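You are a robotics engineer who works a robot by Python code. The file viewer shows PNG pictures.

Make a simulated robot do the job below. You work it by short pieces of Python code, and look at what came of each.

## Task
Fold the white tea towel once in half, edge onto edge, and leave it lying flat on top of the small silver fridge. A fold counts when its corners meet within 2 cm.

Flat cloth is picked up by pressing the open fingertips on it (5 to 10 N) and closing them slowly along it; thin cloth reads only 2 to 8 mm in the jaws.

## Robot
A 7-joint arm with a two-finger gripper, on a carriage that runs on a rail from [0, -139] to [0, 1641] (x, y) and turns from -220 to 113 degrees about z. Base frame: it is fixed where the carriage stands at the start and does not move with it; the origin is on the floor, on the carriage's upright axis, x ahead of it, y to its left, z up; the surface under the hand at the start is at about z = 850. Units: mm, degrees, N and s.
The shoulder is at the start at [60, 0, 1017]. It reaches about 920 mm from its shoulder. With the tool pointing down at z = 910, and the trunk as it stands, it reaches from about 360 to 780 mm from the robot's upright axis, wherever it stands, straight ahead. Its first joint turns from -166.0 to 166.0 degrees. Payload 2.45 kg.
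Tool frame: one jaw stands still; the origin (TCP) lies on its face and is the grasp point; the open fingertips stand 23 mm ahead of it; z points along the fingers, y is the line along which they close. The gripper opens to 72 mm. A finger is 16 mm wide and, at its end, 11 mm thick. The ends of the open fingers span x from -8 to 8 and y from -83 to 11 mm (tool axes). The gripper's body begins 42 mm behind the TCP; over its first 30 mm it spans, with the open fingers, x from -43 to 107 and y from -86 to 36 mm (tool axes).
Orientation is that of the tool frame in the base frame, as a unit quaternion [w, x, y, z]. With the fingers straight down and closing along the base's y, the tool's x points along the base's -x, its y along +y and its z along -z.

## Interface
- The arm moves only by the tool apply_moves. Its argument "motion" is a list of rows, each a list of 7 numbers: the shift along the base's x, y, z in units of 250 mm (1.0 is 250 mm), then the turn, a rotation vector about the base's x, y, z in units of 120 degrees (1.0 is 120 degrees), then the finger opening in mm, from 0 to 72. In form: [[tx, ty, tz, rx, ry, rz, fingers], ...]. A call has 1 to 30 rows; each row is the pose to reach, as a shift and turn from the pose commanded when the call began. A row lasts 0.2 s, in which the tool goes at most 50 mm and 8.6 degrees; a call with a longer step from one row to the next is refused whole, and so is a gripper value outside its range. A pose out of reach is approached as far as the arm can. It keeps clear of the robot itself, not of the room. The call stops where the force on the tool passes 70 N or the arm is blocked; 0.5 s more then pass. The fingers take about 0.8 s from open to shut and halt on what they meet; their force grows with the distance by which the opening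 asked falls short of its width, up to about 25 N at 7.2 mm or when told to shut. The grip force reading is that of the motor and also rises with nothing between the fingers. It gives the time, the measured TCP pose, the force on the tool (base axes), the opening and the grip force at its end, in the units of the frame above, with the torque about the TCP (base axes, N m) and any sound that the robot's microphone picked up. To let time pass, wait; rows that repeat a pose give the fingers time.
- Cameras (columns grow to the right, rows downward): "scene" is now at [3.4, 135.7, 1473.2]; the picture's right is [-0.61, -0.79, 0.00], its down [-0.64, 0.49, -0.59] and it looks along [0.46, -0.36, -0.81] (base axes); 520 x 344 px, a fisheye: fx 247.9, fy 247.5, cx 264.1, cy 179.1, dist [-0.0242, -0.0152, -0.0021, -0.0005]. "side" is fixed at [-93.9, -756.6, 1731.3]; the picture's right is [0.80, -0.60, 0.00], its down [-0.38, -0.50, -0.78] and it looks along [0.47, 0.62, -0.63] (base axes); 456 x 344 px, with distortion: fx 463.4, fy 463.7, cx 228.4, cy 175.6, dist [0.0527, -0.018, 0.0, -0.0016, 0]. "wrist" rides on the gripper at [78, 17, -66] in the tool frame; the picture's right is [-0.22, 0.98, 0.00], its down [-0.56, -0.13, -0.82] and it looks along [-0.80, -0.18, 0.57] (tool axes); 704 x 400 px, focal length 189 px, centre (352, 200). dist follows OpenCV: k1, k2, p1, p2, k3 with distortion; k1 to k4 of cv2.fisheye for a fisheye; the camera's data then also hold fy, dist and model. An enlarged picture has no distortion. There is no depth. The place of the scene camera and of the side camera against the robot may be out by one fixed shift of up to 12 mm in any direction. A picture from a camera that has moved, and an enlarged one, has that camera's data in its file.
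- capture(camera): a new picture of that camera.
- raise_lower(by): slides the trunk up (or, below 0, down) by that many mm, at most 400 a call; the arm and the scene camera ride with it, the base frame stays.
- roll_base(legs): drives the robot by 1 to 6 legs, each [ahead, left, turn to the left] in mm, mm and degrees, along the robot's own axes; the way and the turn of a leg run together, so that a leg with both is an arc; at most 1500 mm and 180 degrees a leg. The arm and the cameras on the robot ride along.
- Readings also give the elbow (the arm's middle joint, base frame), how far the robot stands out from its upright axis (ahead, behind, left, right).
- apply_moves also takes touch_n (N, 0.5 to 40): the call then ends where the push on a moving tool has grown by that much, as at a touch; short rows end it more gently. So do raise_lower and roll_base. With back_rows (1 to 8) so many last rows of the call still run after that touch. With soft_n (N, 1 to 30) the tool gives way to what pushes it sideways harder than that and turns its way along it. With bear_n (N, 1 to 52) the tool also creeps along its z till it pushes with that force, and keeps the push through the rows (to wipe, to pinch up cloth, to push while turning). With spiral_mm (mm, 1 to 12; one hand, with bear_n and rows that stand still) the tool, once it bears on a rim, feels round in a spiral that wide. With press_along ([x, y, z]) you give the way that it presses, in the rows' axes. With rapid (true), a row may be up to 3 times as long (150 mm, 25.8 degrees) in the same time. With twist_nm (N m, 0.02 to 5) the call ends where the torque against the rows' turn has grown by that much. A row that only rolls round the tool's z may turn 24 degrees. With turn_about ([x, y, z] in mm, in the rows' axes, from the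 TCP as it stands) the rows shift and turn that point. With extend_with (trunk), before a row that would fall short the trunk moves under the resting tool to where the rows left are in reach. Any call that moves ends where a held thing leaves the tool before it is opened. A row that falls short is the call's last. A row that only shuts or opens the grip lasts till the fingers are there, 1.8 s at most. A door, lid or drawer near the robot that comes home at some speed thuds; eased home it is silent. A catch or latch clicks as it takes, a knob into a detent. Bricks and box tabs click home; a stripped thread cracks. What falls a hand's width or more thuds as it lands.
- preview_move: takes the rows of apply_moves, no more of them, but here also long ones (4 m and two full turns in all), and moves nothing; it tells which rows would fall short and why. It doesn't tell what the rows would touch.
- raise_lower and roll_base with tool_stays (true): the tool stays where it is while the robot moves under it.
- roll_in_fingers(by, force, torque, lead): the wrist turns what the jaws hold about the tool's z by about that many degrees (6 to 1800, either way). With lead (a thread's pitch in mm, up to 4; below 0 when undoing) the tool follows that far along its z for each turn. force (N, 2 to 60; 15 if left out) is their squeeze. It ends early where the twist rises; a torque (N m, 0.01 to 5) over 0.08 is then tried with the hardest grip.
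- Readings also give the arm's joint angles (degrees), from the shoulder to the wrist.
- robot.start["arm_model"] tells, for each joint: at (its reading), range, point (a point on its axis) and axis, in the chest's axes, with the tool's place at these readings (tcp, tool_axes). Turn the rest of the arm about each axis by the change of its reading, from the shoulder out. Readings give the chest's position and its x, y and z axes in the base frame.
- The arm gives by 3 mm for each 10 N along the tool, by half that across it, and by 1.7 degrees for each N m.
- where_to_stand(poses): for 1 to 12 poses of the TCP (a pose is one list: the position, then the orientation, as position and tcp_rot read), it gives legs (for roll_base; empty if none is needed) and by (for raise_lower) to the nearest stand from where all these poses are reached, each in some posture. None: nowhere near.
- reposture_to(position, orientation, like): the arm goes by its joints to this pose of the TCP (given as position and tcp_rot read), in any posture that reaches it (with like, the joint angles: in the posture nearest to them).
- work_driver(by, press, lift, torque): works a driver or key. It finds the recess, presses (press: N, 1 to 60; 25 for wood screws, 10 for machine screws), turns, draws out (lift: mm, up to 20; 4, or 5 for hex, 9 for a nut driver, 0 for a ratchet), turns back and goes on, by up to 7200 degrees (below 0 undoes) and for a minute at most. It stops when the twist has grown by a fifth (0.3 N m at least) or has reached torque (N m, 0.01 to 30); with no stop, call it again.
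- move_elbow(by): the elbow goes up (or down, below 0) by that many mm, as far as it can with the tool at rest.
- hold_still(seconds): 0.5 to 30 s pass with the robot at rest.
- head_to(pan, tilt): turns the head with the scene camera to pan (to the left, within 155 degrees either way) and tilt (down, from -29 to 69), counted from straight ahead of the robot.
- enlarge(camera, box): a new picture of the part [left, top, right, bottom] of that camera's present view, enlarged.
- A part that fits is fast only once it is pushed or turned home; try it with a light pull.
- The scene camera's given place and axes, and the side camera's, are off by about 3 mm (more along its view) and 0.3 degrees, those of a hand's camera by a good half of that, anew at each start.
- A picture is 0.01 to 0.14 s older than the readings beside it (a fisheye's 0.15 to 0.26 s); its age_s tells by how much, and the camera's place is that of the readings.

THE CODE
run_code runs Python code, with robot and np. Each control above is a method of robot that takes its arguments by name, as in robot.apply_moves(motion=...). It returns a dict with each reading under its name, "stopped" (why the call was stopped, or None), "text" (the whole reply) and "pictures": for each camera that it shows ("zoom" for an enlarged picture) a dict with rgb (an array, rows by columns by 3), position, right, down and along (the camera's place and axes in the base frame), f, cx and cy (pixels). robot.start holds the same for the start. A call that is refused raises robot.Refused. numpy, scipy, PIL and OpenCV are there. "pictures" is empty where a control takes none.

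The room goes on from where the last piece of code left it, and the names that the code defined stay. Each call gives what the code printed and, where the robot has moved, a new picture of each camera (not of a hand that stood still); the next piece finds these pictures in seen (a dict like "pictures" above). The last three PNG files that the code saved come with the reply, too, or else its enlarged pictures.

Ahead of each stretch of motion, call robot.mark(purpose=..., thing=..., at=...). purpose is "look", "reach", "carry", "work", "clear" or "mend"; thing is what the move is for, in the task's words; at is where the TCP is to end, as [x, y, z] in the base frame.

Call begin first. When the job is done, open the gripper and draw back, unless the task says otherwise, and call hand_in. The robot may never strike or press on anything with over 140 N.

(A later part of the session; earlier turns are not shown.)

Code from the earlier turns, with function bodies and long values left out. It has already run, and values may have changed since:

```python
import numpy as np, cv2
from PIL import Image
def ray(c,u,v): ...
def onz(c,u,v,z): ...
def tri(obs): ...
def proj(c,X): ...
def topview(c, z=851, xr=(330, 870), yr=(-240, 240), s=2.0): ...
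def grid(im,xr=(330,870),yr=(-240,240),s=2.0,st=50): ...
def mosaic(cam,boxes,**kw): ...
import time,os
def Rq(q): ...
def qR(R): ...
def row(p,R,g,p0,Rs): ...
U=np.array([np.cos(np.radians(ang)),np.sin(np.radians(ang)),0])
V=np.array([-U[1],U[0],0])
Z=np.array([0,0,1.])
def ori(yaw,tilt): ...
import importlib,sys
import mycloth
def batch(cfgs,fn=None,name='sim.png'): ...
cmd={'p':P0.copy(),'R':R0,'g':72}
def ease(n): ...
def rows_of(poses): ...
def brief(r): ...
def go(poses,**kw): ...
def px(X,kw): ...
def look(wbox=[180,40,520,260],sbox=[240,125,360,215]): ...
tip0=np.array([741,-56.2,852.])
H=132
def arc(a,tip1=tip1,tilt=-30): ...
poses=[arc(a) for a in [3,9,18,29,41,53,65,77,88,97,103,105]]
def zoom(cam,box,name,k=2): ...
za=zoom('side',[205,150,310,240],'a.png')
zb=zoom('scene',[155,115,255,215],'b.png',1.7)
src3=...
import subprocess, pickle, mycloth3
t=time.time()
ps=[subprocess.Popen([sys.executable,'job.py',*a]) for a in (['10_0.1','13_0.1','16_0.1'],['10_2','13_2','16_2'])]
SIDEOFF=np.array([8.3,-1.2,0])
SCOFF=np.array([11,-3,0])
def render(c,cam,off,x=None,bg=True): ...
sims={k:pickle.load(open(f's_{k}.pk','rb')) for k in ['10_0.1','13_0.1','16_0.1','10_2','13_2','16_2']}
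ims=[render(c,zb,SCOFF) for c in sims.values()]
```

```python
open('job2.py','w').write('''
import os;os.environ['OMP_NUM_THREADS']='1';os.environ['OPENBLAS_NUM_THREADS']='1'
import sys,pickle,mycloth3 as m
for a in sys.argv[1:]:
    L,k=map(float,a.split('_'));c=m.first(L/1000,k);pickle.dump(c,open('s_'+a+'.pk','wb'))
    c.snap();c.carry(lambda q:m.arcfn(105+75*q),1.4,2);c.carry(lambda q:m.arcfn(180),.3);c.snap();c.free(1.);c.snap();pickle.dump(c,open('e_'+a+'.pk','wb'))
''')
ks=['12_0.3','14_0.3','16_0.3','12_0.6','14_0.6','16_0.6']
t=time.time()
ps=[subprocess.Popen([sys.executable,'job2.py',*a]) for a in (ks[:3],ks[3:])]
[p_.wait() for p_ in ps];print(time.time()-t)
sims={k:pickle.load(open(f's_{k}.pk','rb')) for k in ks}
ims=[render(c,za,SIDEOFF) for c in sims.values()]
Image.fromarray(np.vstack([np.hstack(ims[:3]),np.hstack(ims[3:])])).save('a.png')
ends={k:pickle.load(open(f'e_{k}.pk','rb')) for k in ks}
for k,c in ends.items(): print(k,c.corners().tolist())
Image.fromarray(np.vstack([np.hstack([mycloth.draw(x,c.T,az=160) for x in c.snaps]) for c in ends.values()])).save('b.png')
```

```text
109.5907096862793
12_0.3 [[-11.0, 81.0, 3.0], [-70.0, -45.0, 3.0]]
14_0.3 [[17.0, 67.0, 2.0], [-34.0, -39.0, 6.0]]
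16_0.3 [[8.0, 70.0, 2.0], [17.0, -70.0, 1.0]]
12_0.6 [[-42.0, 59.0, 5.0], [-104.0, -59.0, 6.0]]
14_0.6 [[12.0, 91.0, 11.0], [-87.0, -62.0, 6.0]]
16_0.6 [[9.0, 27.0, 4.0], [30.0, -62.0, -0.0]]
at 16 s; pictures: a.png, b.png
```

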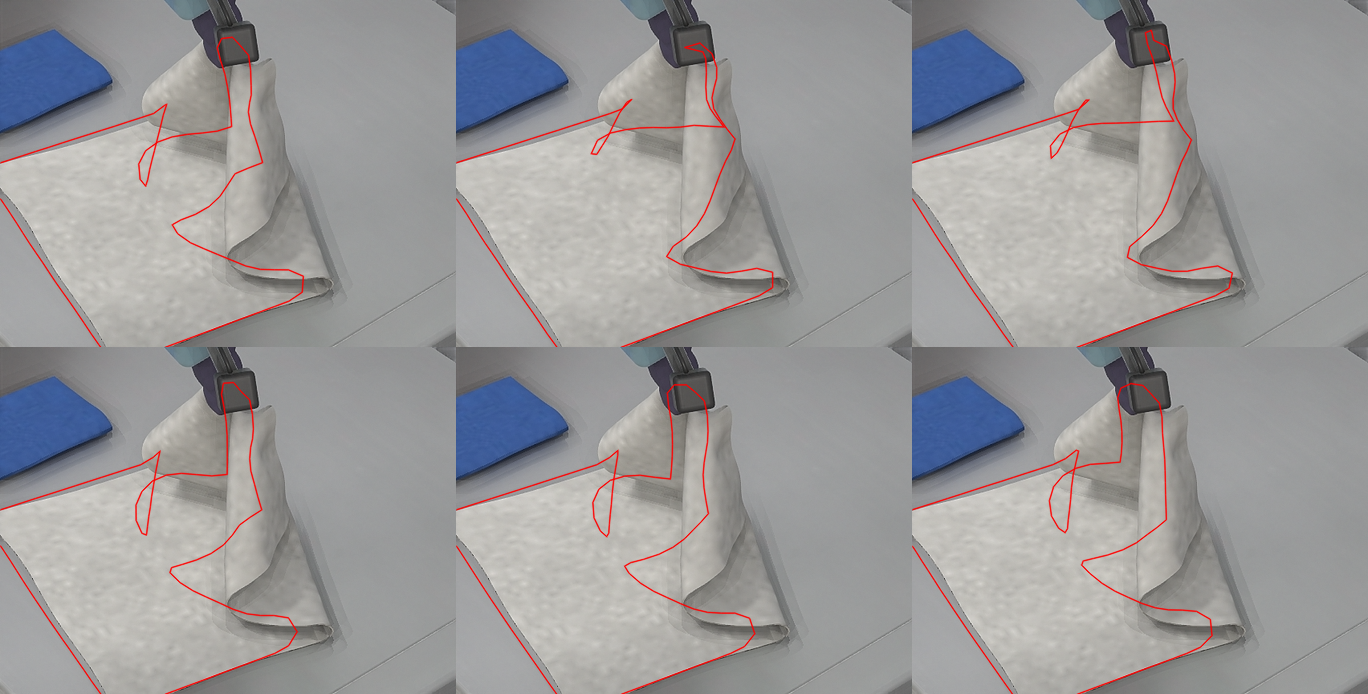

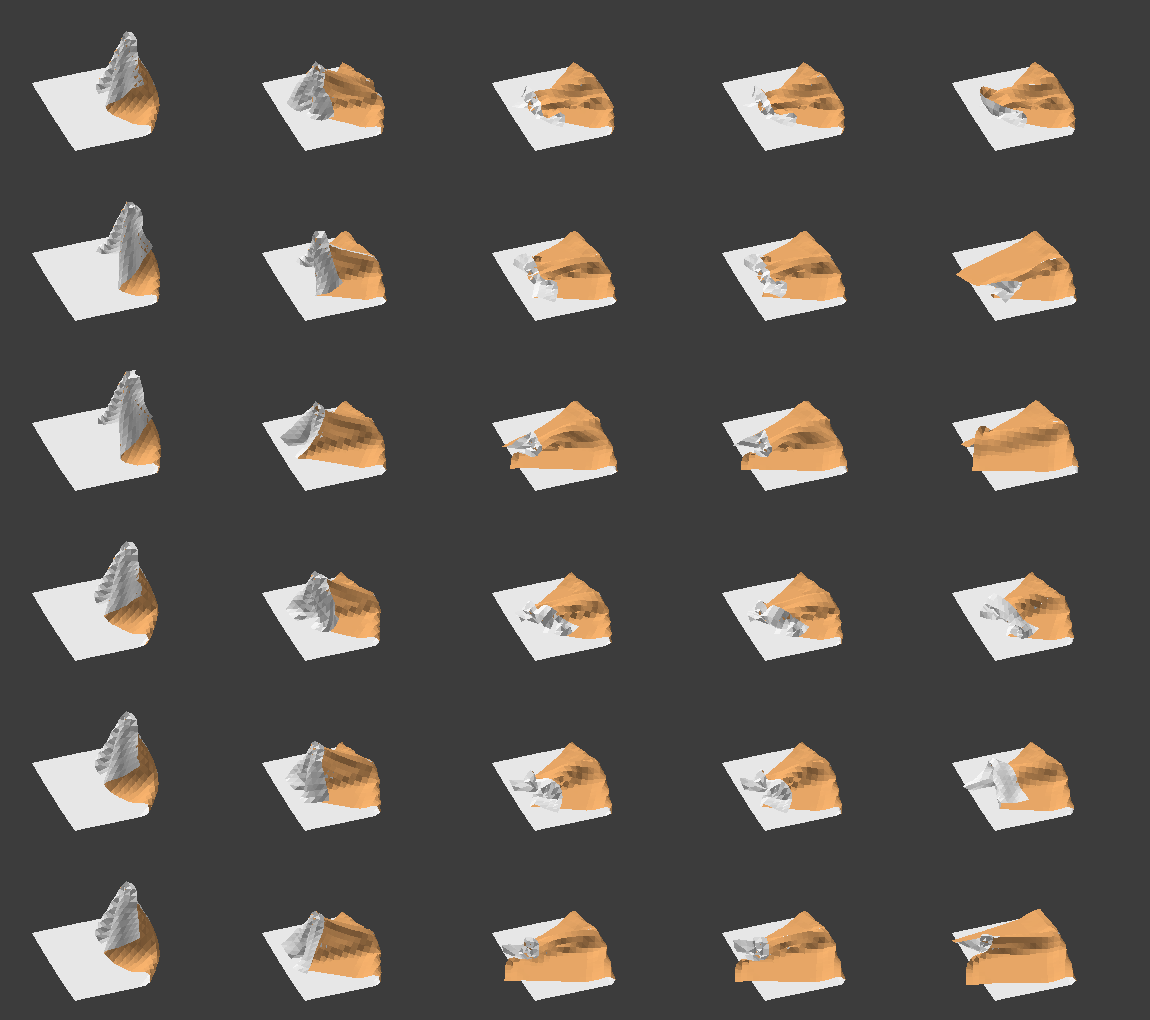

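```python
open('job3.py','w').write('''
import os;os.environ['OMP_NUM_THREADS']='1';os.environ['OPENBLAS_NUM_THREADS']='1'
import sys,pickle,numpy as np,mycloth3 as m
from scipy.interpolate import PchipInterpolator as PI
jobs=pickle.load(open(sys.argv[1],'rb'))
for name,base,way in jobs:
    c=pickle.load(open('s_'+base+'.pk','rb'));c.snaps=[]
    p0,_=m.arcfn(105)
    W=np.array([[0,0,0,p0[2]*1000,17.5]]+way,float) # t, ahead, side, height, tilt
    f=PI(W[:,0],W[:,1:])
    def fn(q):
        a,s,h,t=f(q*W[-1,0]);return np.array([p0[0]+a/1000,p0[1]+s/1000,h/1000]),m.Ry(t)
    c.carry(fn,W[-1,0],3);c.carry(lambda q:fn(1),.2);c.free(.8);c.snap();pickle.dump(c,open('r_'+name+'.pk','wb'))
''')
def top(x,T,Wd=260,Hd=230):
    uv=np.stack([Wd/2+x[:,1]*900,(x[:,0]-.135)*900],1);im=np.full((Hd,Wd,3),60,'u1')
    N=np.cross(x[T[:,1]]-x[T[:,0]],x[T[:,2]]-x[T[:,0]]);N/=np.linalg.norm(N,axis=1)[:,None]+1e-12
    for t in np.argsort(x[T].mean(1)[:,2]):
        sh=.35+.65*abs(N[t]@np.array([.3,-.4,.86]));col=np.array([250,250,250]) if N[t,2]>0 else np.array([250,180,110])
        cv2.fillConvexPoly(im,np.round(uv[T[t]]*8).astype('i4'),tuple(float(c) for c in col*sh),8,3)
    for i in [0,20]: cv2.circle(im,tuple(int(v) for v in uv[i]),3,(255,0,0),-1)
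    return im
def runjobs(jobs,script='job3.py',cols=1,name='b.png'):
    t=time.time();ps=[]
    for i in range(2):
        pickle.dump(jobs[i::2],open(f'j{i}.pk','wb'));ps.append(subprocess.Popen([sys.executable,script,f'j{i}.pk']))
    [p_.wait() for p_ in ps];print(time.time()-t)
    rows=[]
    for j in jobs:
        c=pickle.load(open('r_'+j[0]+'.pk','rb'));print(j[0],c.corners().tolist())
        im=np.hstack([top(x,c.T) for x in c.snaps]);cv2.putText(im,j[0],(5,14),0,.5,(255,255,0),1);rows.append(im)
    Image.fromarray(np.vstack([np.hstack(rows[i:i+cols]) for i in range(0,len(rows),cols)])).save(name)
paths={'A':[[.7,35,0,50,25],[1.5,107,0,14,30]],'B':[[.8,-10,0,20,25],[1.8,107,0,14,30]],'C':[[1.3,107,0,14,30]],'E':[[.8,-50,0,60,20],[1.3,-30,0,20,25],[2.3,107,0,14,30]]}
runjobs([(f'{k}_{b}',b,w) for k,w in paths.items() for b in ['14_0.3','16_0.3']],cols=2)
```

```text
65.76655459403992
A_14_0.3 [[-57.0, 14.0, 5.0], [-71.0, -26.0, 3.0]]
A_16_0.3 [[-11.0, 65.0, 3.0], [-97.0, -28.0, 3.0]]
B_14_0.3 [[-92.0, 9.0, 7.0], [-42.0, -33.0, 3.0]]
B_16_0.3 [[-120.0, 65.0, 6.0], [-13.0, -92.0, 3.0]]
C_14_0.3 [[-5.0, 33.0, 3.0], [-111.0, -31.0, 6.0]]
C_16_0.3 [[-13.0, 70.0, 7.0], [-5.0, -84.0, 3.0]]
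E_14_0.3 [[-19.0, -3.0, 3.0], [-57.0, -19.0, 3.0]]
E_16_0.3 [[-24.0, 1.0, 3.0], [-78.0, -20.0, 4.0]]
at 16 s; pictures: none, as the robot has not moved
```

View /workdir/runs/start0/b.png

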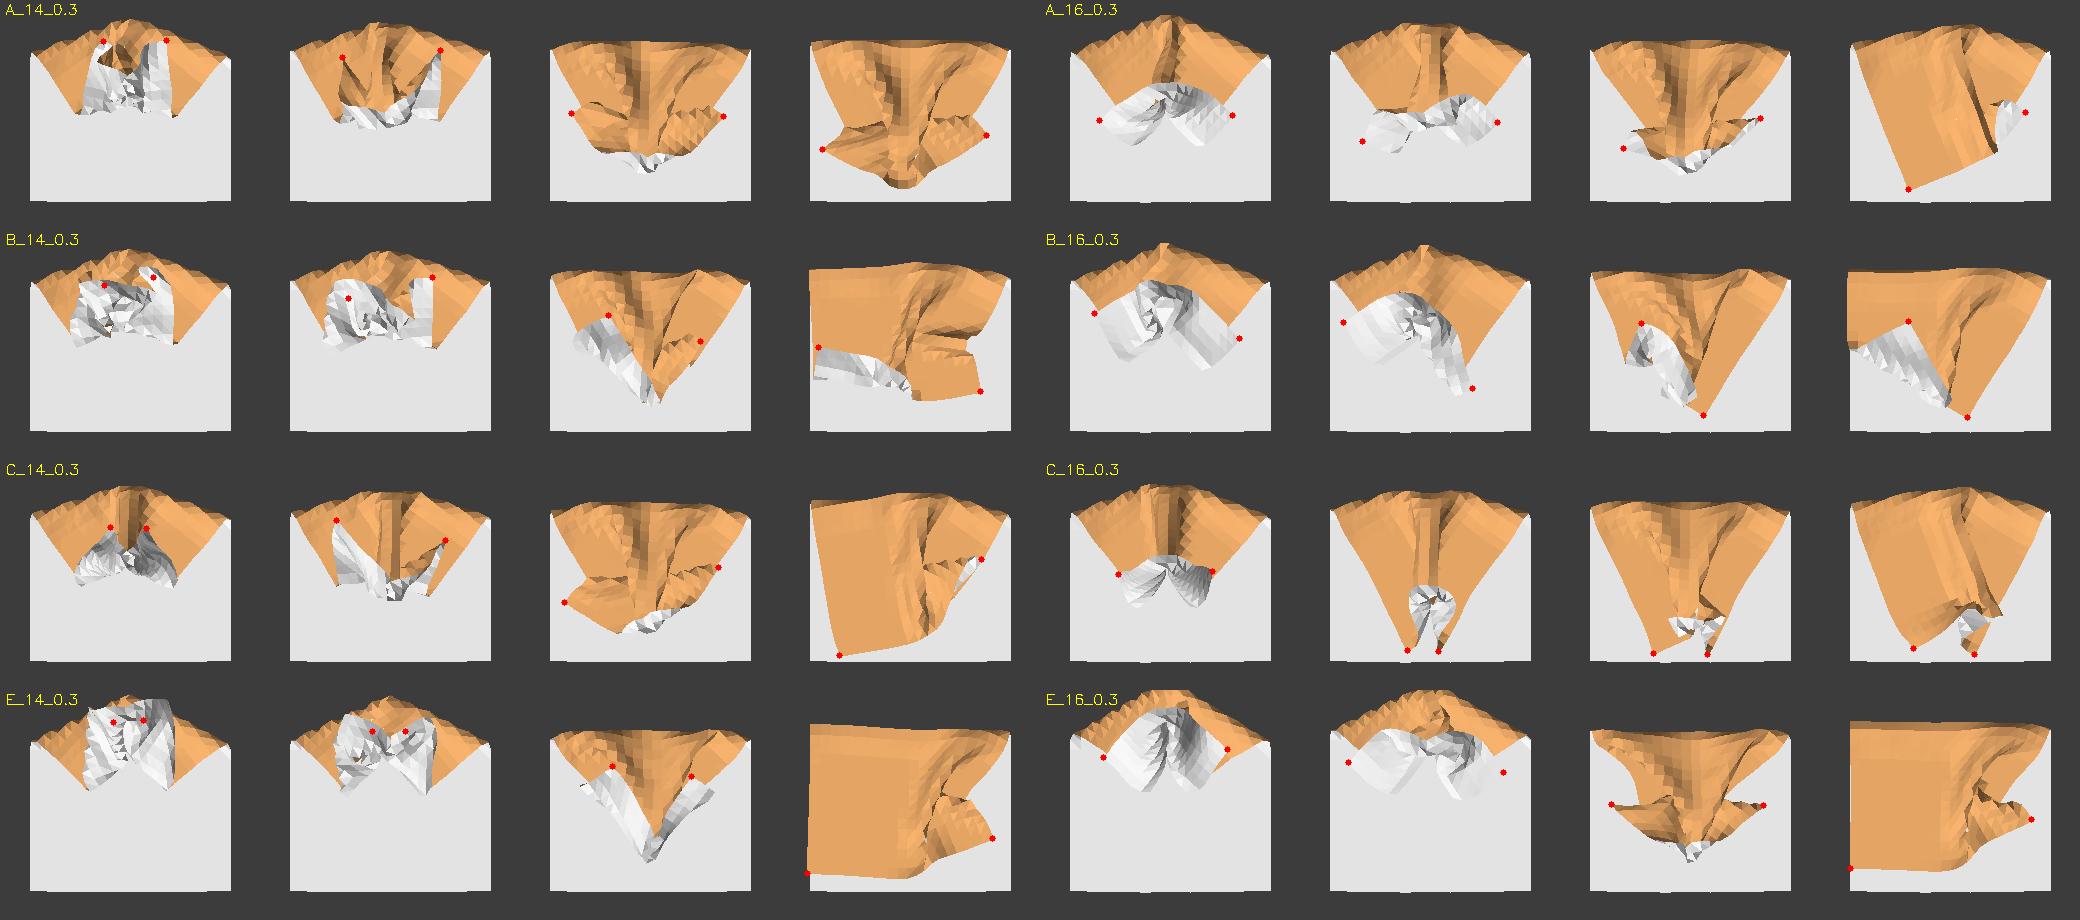

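```python
def shifted(c,off): return {**c,'position':np.array(c['position'])+off}
sa=shifted(za,SIDEOFF);sb=shifted(zb,SCOFF)
def uvw(X): q=np.array(X)-np.array([419,-2,851]); return np.array([q@U,q@V,q[2]])
print('tip scene proj',proj(sb,arc(105)[0]+arc(105)[1].apply([0,5,23]))*1.7)
X,e=tri([(sa,665/2,568/2),(sb,688/1.7,281/1.7)]);print('R crease',X,uvw(X),e)
X,e=tri([(sa,456/2,515/2),(sb,655/1.7,378/1.7)]);print('R loop2',X,uvw(X),e)
for n,pp in [('L crease',(197,452,856)),('L loop2',(293,463,870)),('L loop2 top',(240,400,895)),('nl',(297,790,851))]:
    X=onz(sb,pp[0]/1.7,pp[1]/1.7,pp[2]);print(n,X,uvw(X))
X=onz(sa,287/2,215/2,885);print('L cone',X,uvw(X))
t1=mosaic('side',[[180,140,320,255]]);Image.fromarray(grid(t1)).save('t1.png')
zoom('side',[250,190,300,232],'z1.png');
zoom('scene',[165,130,220,185],'z2.png',1.5);
```

```text
tip scene proj [372.  181.3]
R crease [ 565.1 -143.9  854. ] [ 169.3 -113.2    3. ] [np.float64(0.8), np.float64(0.8)]
R loop2 [510.8 -94.9 873. ] [107.  -74.8  22. ] [np.float64(1.0), np.float64(1.0)]
L crease [603.4  67.5 856. ] [168.8 101.7   5. ]
L loop2 [561.6  41.4 870. ] [132.5  68.4  19. ]
L loop2 top [580.3  47.2 895. ] [149.7  77.5  44. ]
nl [439.  106.5 851. ] [  0.1 110.3   0. ]
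L cone [556.5  58.4 885. ] [124.3  84.3  34. ]
at 16 s; pictures: t1.png, z1.png, z2.png
```

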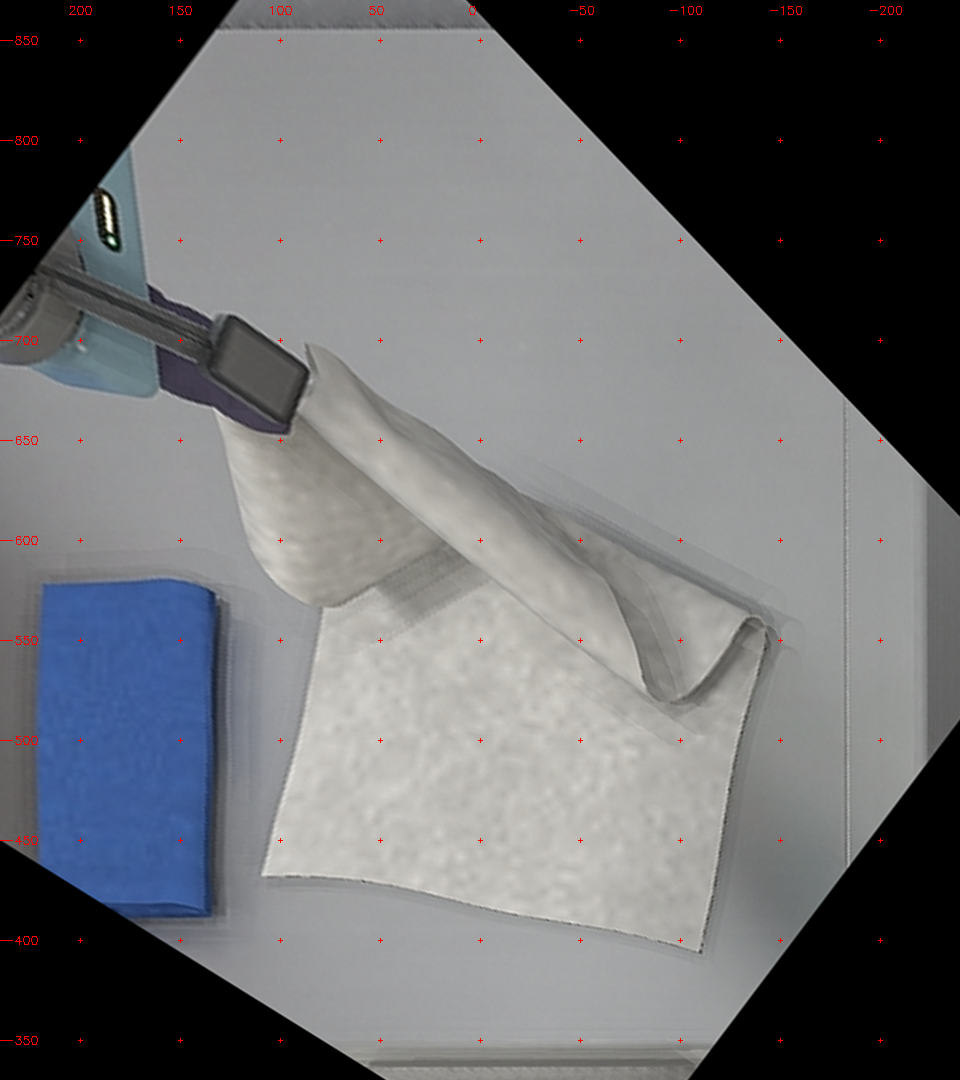

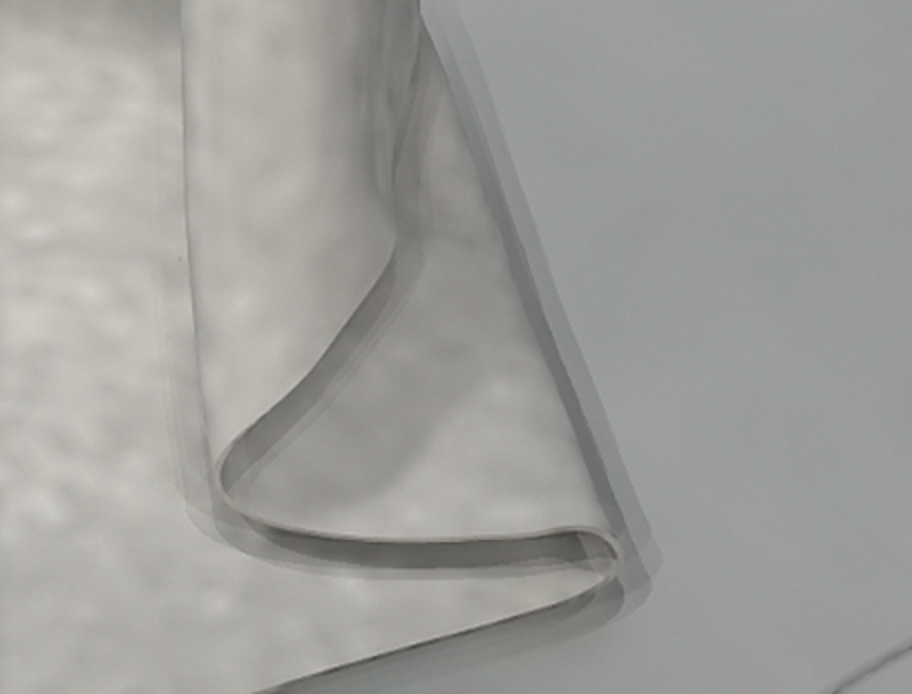

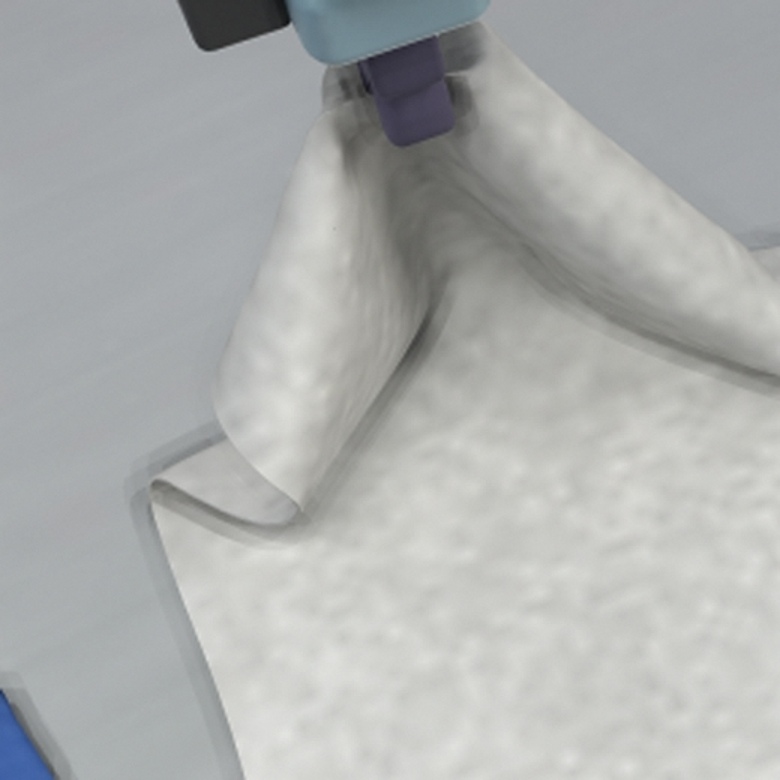

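```python
import shutil, importlib.util
print([ (n,shutil.which(n)) for n in ['gcc','cc','clang','g++']], importlib.util.find_spec('numba') is not None)
c=pickle.load(open('s_16_0.3.pk','rb'));print(np.abs(c.v).max(),np.abs(c.v).mean())
Image.fromarray(np.hstack([top(pickle.load(open(f's_{k}.pk','rb')).x,c.T) for k in ks])).save('t2.png')
```

```text
[('gcc', None), ('cc', None), ('clang', None), ('g++', None)] False
0.15921212329836612 0.01137964210638587
at 16 s; pictures: t2.png
```

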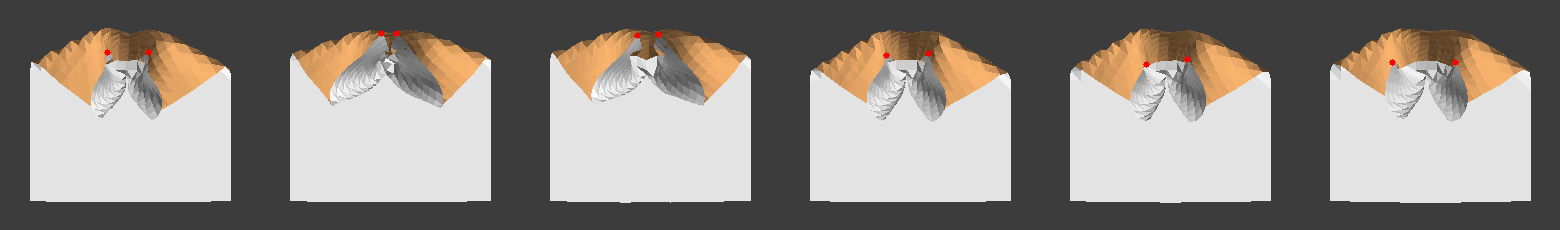

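```python
open('job4.py','w').write('''
import os;os.environ['OMP_NUM_THREADS']='1';os.environ['OPENBLAS_NUM_THREADS']='1'
import sys,pickle,numpy as np,mycloth3 as m
from scipy.interpolate import PchipInterpolator as PI
def S(u,v,h): return np.array([.358-u/1000,-v/1000,h/1000])
for name,base,ops in pickle.load(open(sys.argv[1],'rb')):
    c=pickle.load(open(base+'.pk','rb'));c.snaps=[]
    if not hasattr(c,'cur'): c.cur=m.arcfn(105)[0];c.tilt=17.5
    for op in ops:
        if op[0]=='path':  # t,u,v,h,tilt
            W=np.array([[0,*c.cur,c.tilt]]+[[w[0],*S(*w[1:4]),w[4]] for w in op[1]]);f=PI(W[:,0],W[:,1:])
            def fn(q):
                a=f(q*W[-1,0]);return a[:3],m.Ry(a[3])
            c.carry(fn,W[-1,0],op[2]);c.cur=W[-1,1:4];c.tilt=W[-1,4]
        elif op[0]=='free': c.free(op[1]);c.snap()
        elif op[0]=='grab':
            c.held=np.array([c.id[op[1],op[2]]]);c.cur=c.x[c.held[0]].copy();c.loc=np.zeros((1,3));c.tilt=0
    pickle.dump(c,open('r_'+name+'.pk','wb'))
''')
t=time.time()
ks=['10_0.2','11_0.15']
ps=[subprocess.Popen([sys.executable,'job.py',a]) for a in ks];[p_.wait() for p_ in ps]
def top(x,T,Wd=250,Hd=330):
    uv=np.stack([Wd/2+x[:,1]*800,(x[:,0]+.02)*800],1);im=np.full((Hd,Wd,3),60,'u1')
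    N=np.cross(x[T[:,1]]-x[T[:,0]],x[T[:,2]]-x[T[:,0]]);N/=np.linalg.norm(N,axis=1)[:,None]+1e-12
    for t in np.argsort(x[T].mean(1)[:,2]):
        sh=.35+.65*abs(N[t]@np.array([.3,-.4,.86]));col=np.array([250,250,250]) if N[t,2]>0 else np.array([250,180,110])
        cv2.fillConvexPoly(im,np.round(uv[T[t]]*8).astype('i4'),tuple(float(c) for c in col*sh),8,3)
    id=np.arange(len(x)).reshape(-1,21);loop=np.r_[id[0],id[:,-1],id[-1,::-1],id[::-1,0]]
    cv2.polylines(im,[np.round(uv[loop]*8).astype('i4')],True,(0,0,255),1,16,3)
    for i in [0,20]: cv2.circle(im,tuple(int(v) for v in uv[i]),3,(255,0,0),-1)
    return im
Image.fromarray(np.hstack([render(pickle.load(open(f's_{k}.pk','rb')),za,SIDEOFF) for k in ks])).save('u1.png')
P={'arc':[('path',[[.6,85,0,95,24],[1.3,39,0,12,30]],2),('free',.6)],
   'low':[('path',[[.8,130,0,30,24],[1.6,39,0,12,30]],2),('free',.6)],
   'back':[('path',[[.8,240,0,110,10],[1.6,321,0,3,0]],2),('free',.6)]}
runjobs([(f'{k}_{b}','s_'+b,w) for k,w in P.items() for b in ks],script='job4.py',cols=2,name='u2.png')
```

```text
49.04499006271362
arc_10_0.2 [[-97.0, 64.0, 10.0], [-118.0, -76.0, 6.0]]
arc_11_0.15 [[-28.0, 84.0, 3.0], [-92.0, -57.0, 11.0]]
low_10_0.2 [[-122.0, 47.0, 23.0], [-98.0, -25.0, 3.0]]
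low_11_0.15 [[-86.0, 17.0, 3.0], [-103.0, -43.0, 13.0]]
back_10_0.2 [[-245.0, 58.0, -0.0], [-250.0, -81.0, 0.0]]
back_11_0.15 [[-258.0, 25.0, 0.0], [-250.0, -83.0, -0.0]]
at 16 s; pictures: u1.png, u2.png
```

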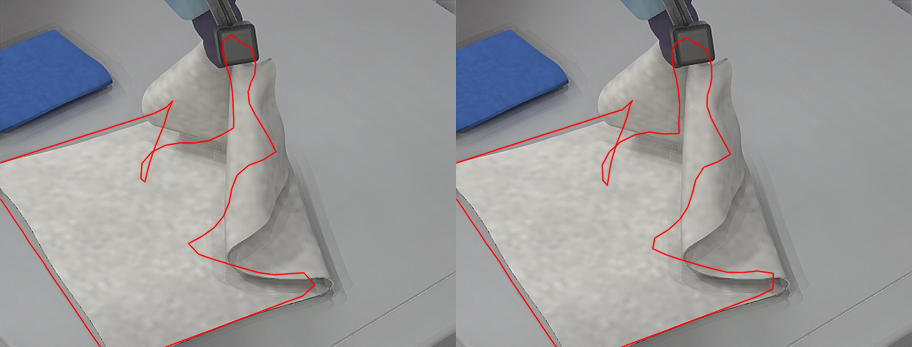

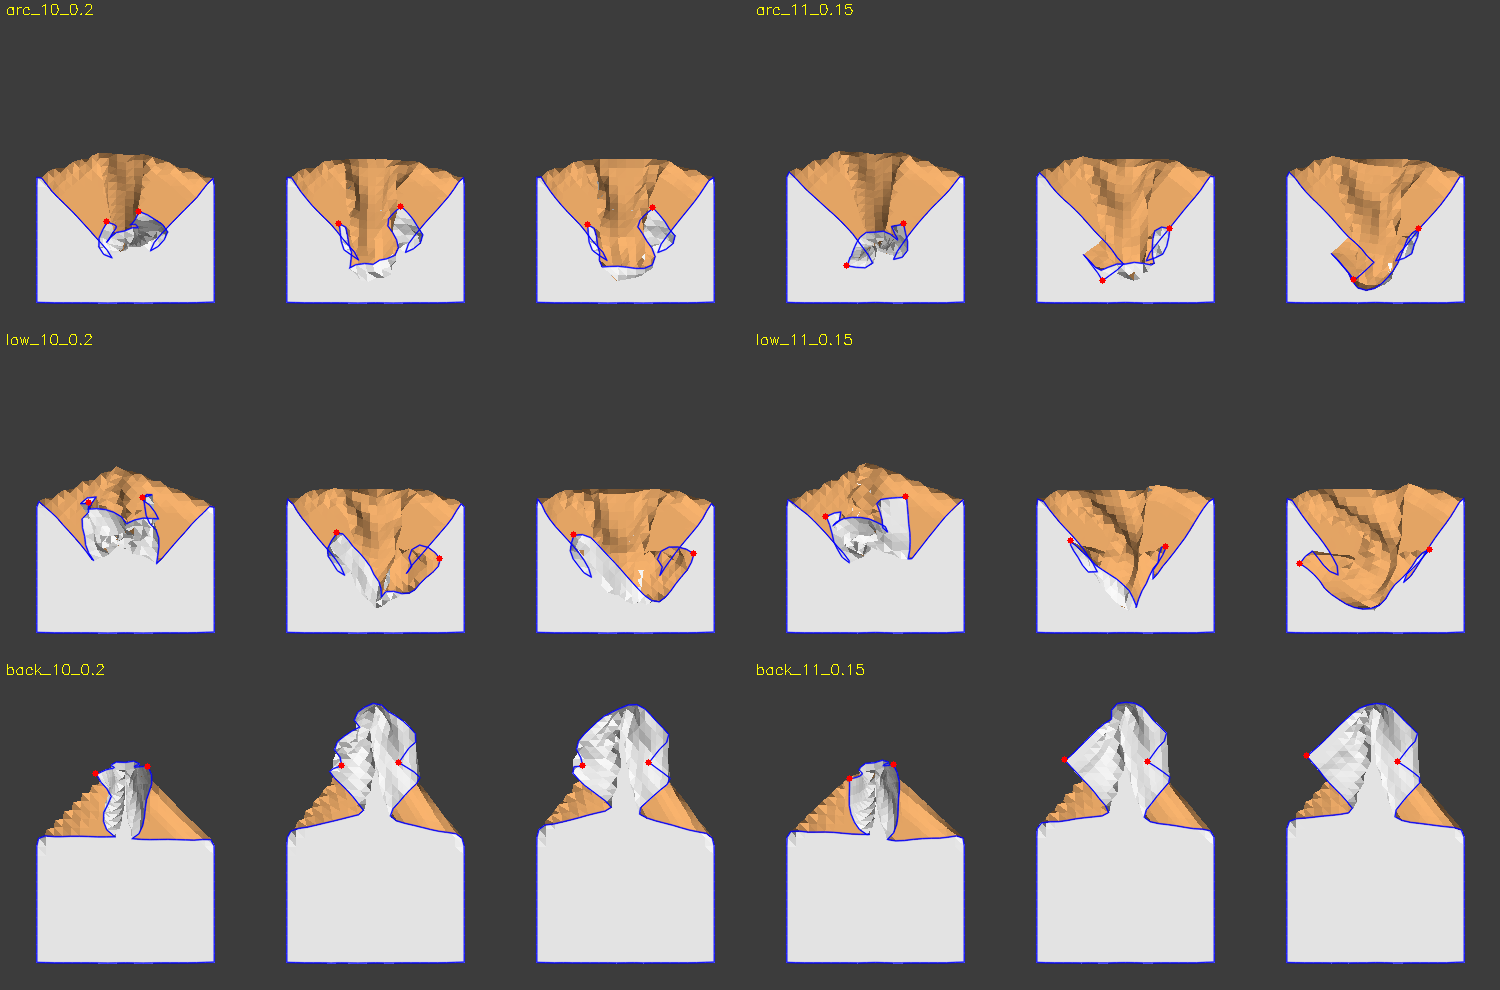

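```python
from scipy.interpolate import PchipInterpolator as PI
N0=np.array([419,-2,851.])
def B(u,v,h): return N0+U*u+V*v+Z*h
print(uvw(arc(105)[0]+arc(105)[1].apply([0,0,23])))
Wp=np.array([[0,147.5,4.3,134.8,17.5],[.15,145,4,126,18.5],[.5,133,4,80,22],[.9,116,3,42,25],[1.4,76,2,22,28.5],[1.8,50,2,14,30],[2.0,46,2,13,30]])
f=PI(Wp[:,0],Wp[:,1:])
poses=[]
for t_ in np.arange(1,11)*.2:
    u,v,h,tl=f(min(t_,2.0));R=ori(90,-tl);poses.append((B(u,v,h)-R.apply([0,0,23]),R,0))
cmd['p']=arc(105)[0]
print(robot.preview_move(motion=rows_of(poses))['text'])
robot.mark(purpose='work',thing='white tea towel',at=[float(v) for v in poses[-1][0]])
r=go(poses)
za=zoom('side',[185,160,305,255],'a.png')
zb=zoom('scene',[150,120,260,230],'b.png',1.7)
zc2=zoom('wrist',[120,0,520,230],'c.png',1.5)
```

```text
[146.7   4.8 134.8]
every row is in reach
t: 18.1
position: [454.2, -7.5, 878.7]
tcp_rot: [0.164, -0.619, 0.741, -0.199]
wrist_force: [0.0, -0.4, -0.2]
wrist_torque: [0.0, 0.02, -0.01]
grip_width: 1.9
grip_force: 24.5
joint angles: [-19.9, 30.6, -21.7, 144.4, -3.3, -26.4, -59.0]
elbow: [289.4, 69.0, 1349.2]
joints allow a turn about the tool's z of: [300.0, -270.0]
trunk travel left (down, up): [-500.0, 90.0]
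robot x, y, heading: [-2.1, 0.4, -0.2]
stands out: [505.0, 228.0, 1851.0, 349.0]
chest position: [-0.2, 0.8, 1016.5]
chest axes: [[1.0, 0.0, 0.0], [0.0, 1.0, -0.0001], [0.0, 0.0001, 1.0]]
head pan, tilt: [-37.7, 54.0]
at 18 s; pictures: scene, wrist, side, a.png, b.png, c.png
```

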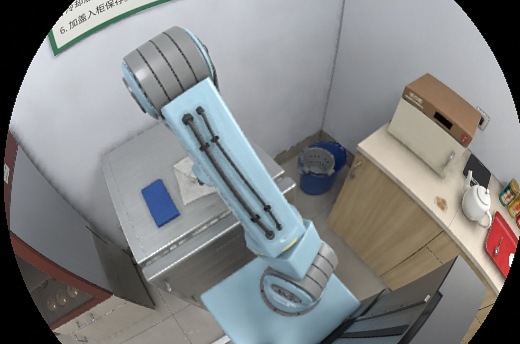

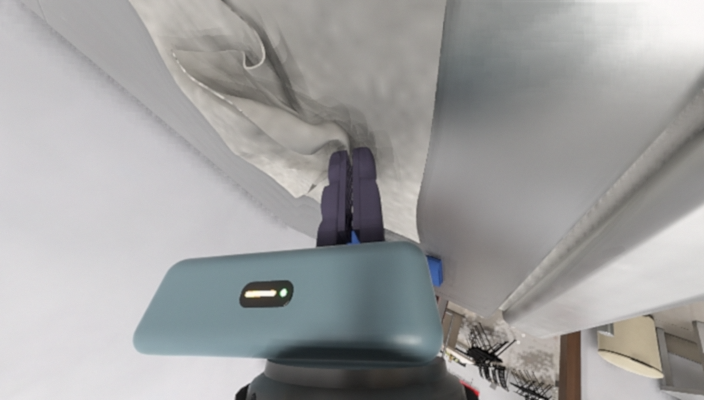

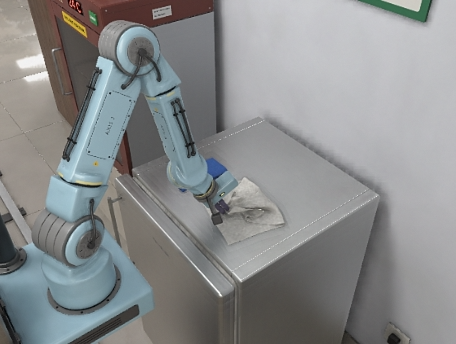

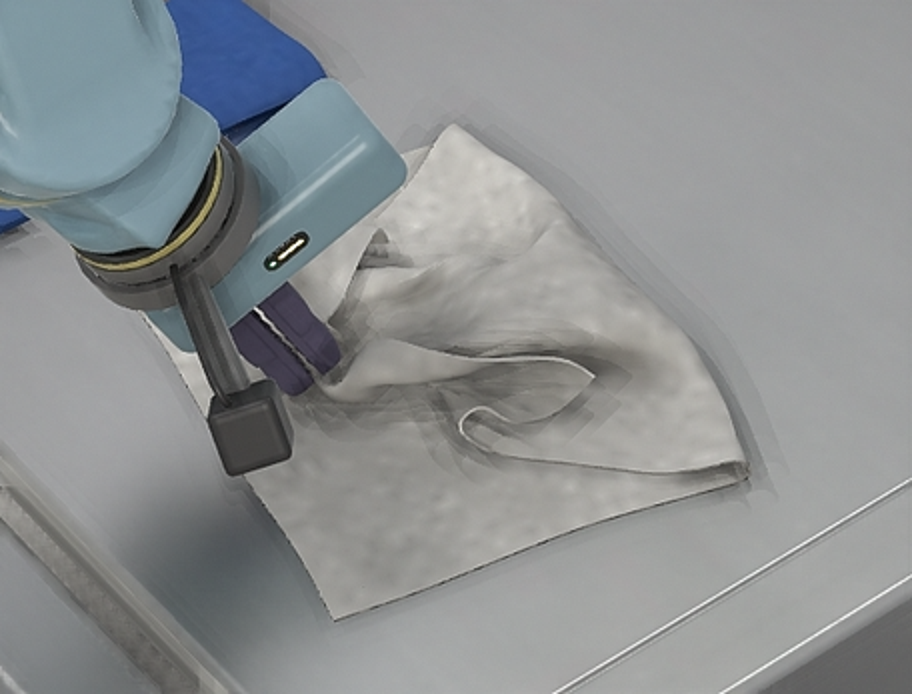

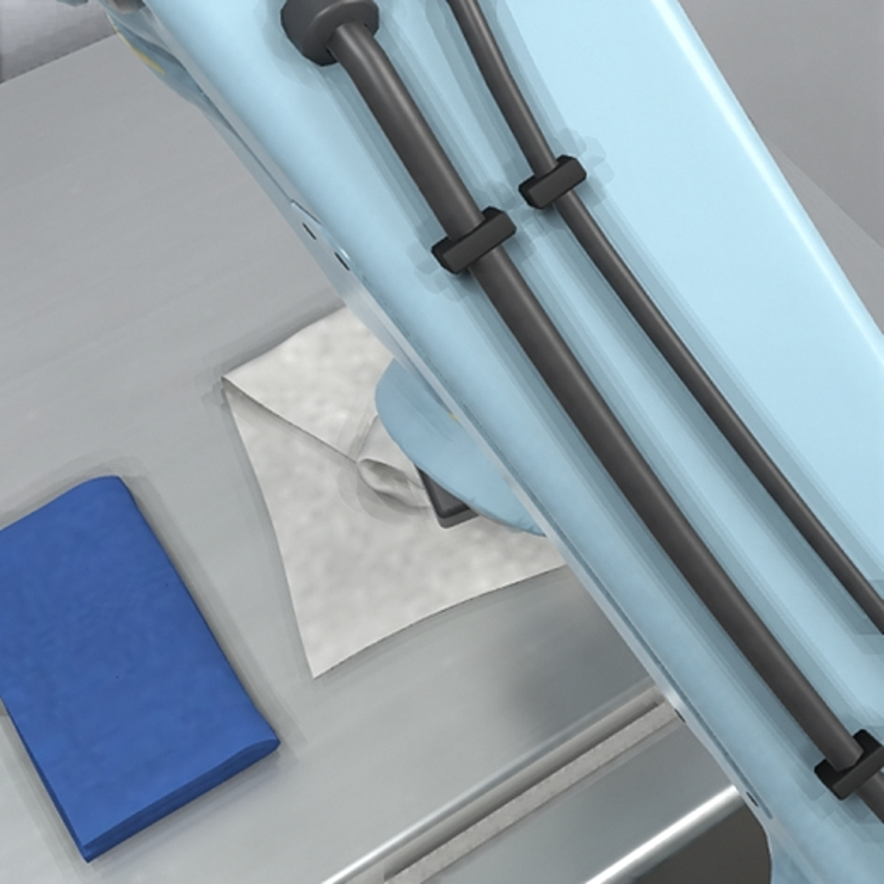

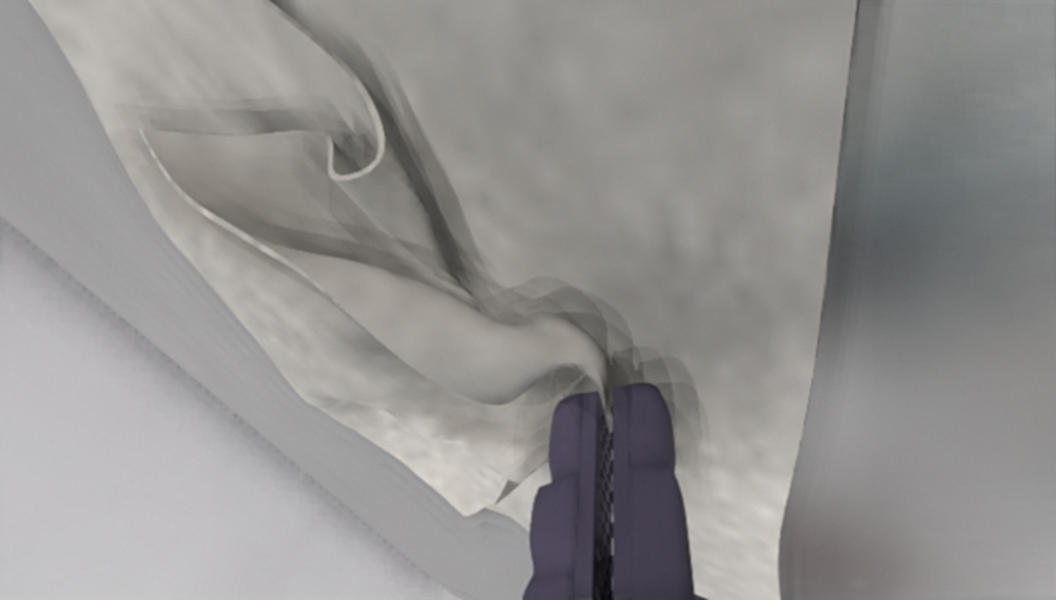

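```python
p_=cmd['p'].copy();R=cmd['R'];ax=-R.apply([0,0,1])
poses=[(p_,R,8),(p_,R,14),(p_+ax*8,R,16),(p_+ax*18+Z*8,ori(90,-27),18),(p_+ax*22+Z*28+U*8,ori(88,-21),20),(p_+ax*22+Z*52+U*20,ori(84,-14),22),(p_+ax*22+Z*70+U*32,ori(79,-8),24),(p_+ax*22+Z*78+U*38,ori(75,-4),24)]
print(robot.preview_move(motion=rows_of(poses))['text'])
robot.mark(purpose='clear',thing='white tea towel',at=[float(v) for v in poses[-1][0]])
r=go(poses)
za=zoom('side',[185,160,305,255],'a.png')
zb=zoom('scene',[150,120,260,230],'b.png',1.7)
zc2=zoom('wrist',[170,0,530,200],'c.png',1.5)
```

```text
every row is in reach
t: 20.9
position: [480.4, -11.7, 976.5]
tcp_rot: [0.027, -0.533, 0.846, -0.024]
wrist_force: [0.1, -0.4, -0.1]
wrist_torque: [0.02, 0.02, 0.02]
grip_width: 26.4
grip_force: 0.0
joint angles: [2.5, 19.9, 1.4, 121.1, -12.4, 40.7, -74.6]
elbow: [232.3, -5.3, 1386.2]
joints allow a turn about the tool's z of: [360.0, -140.0]
trunk travel left (down, up): [-500.0, 90.0]
robot x, y, heading: [-2.1, 0.4, -0.2]
stands out: [557.0, 228.0, 1851.0, 349.0]
chest position: [-0.2, 0.7, 1016.4]
chest axes: [[1.0, 0.0, 0.0], [0.0, 1.0, 0.0], [0.0, 0.0, 1.0]]
head pan, tilt: [-37.7, 54.0]
at 21 s; pictures: scene, wrist, side, a.png, b.png, c.png
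```

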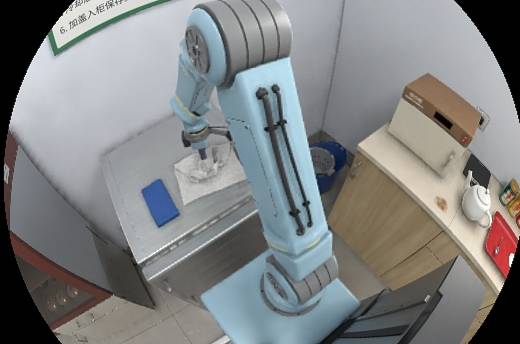

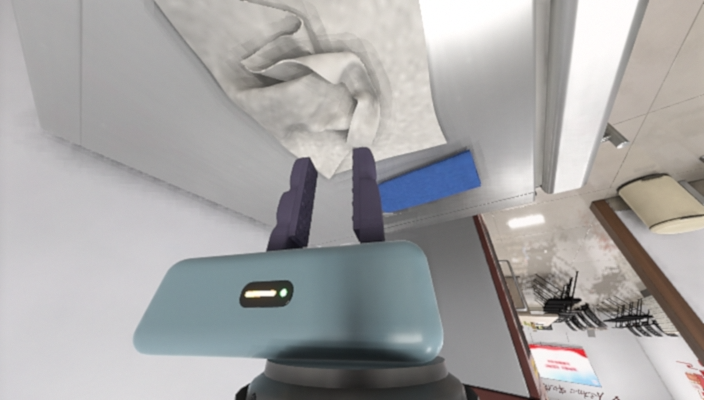

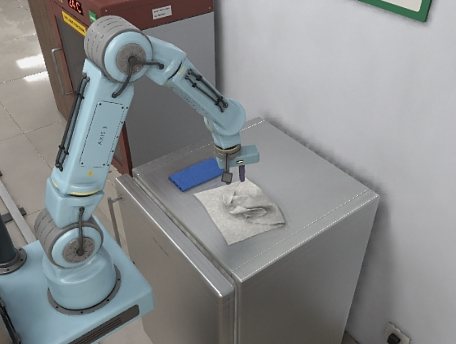

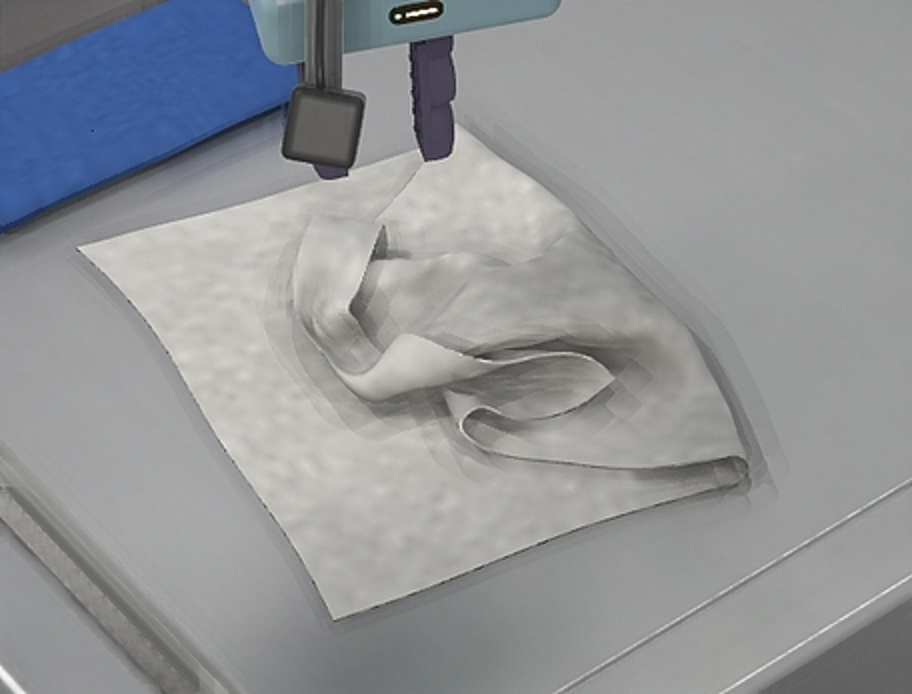

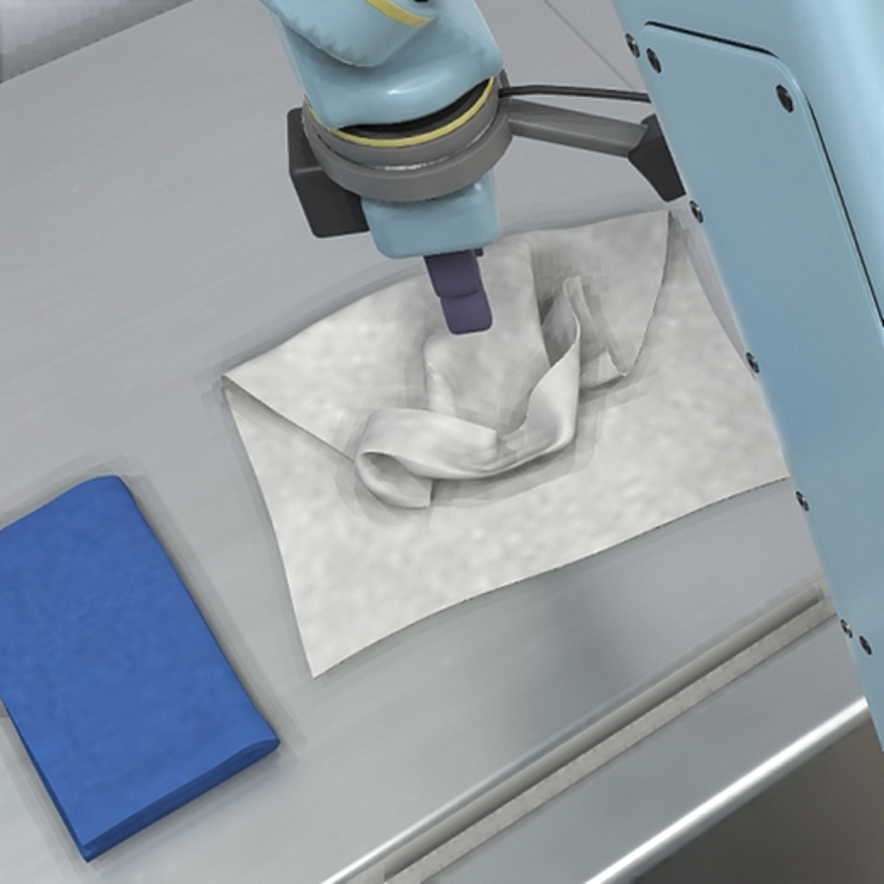

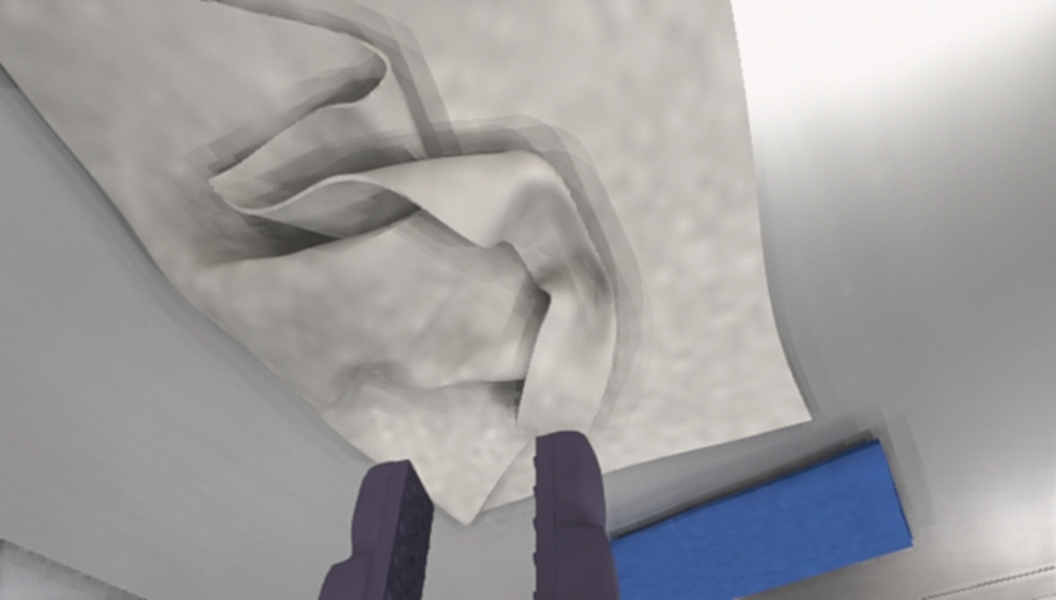

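```python
za=zoom('side',[215,183,280,233],'a.png')
zb=zoom('scene',[185,148,237,200],'b.png',1.7)
zc2=zoom('wrist',[225,0,395,160],'c.png',1.5)
```

```text
at 21 s; pictures: a.png, b.png, c.png
```

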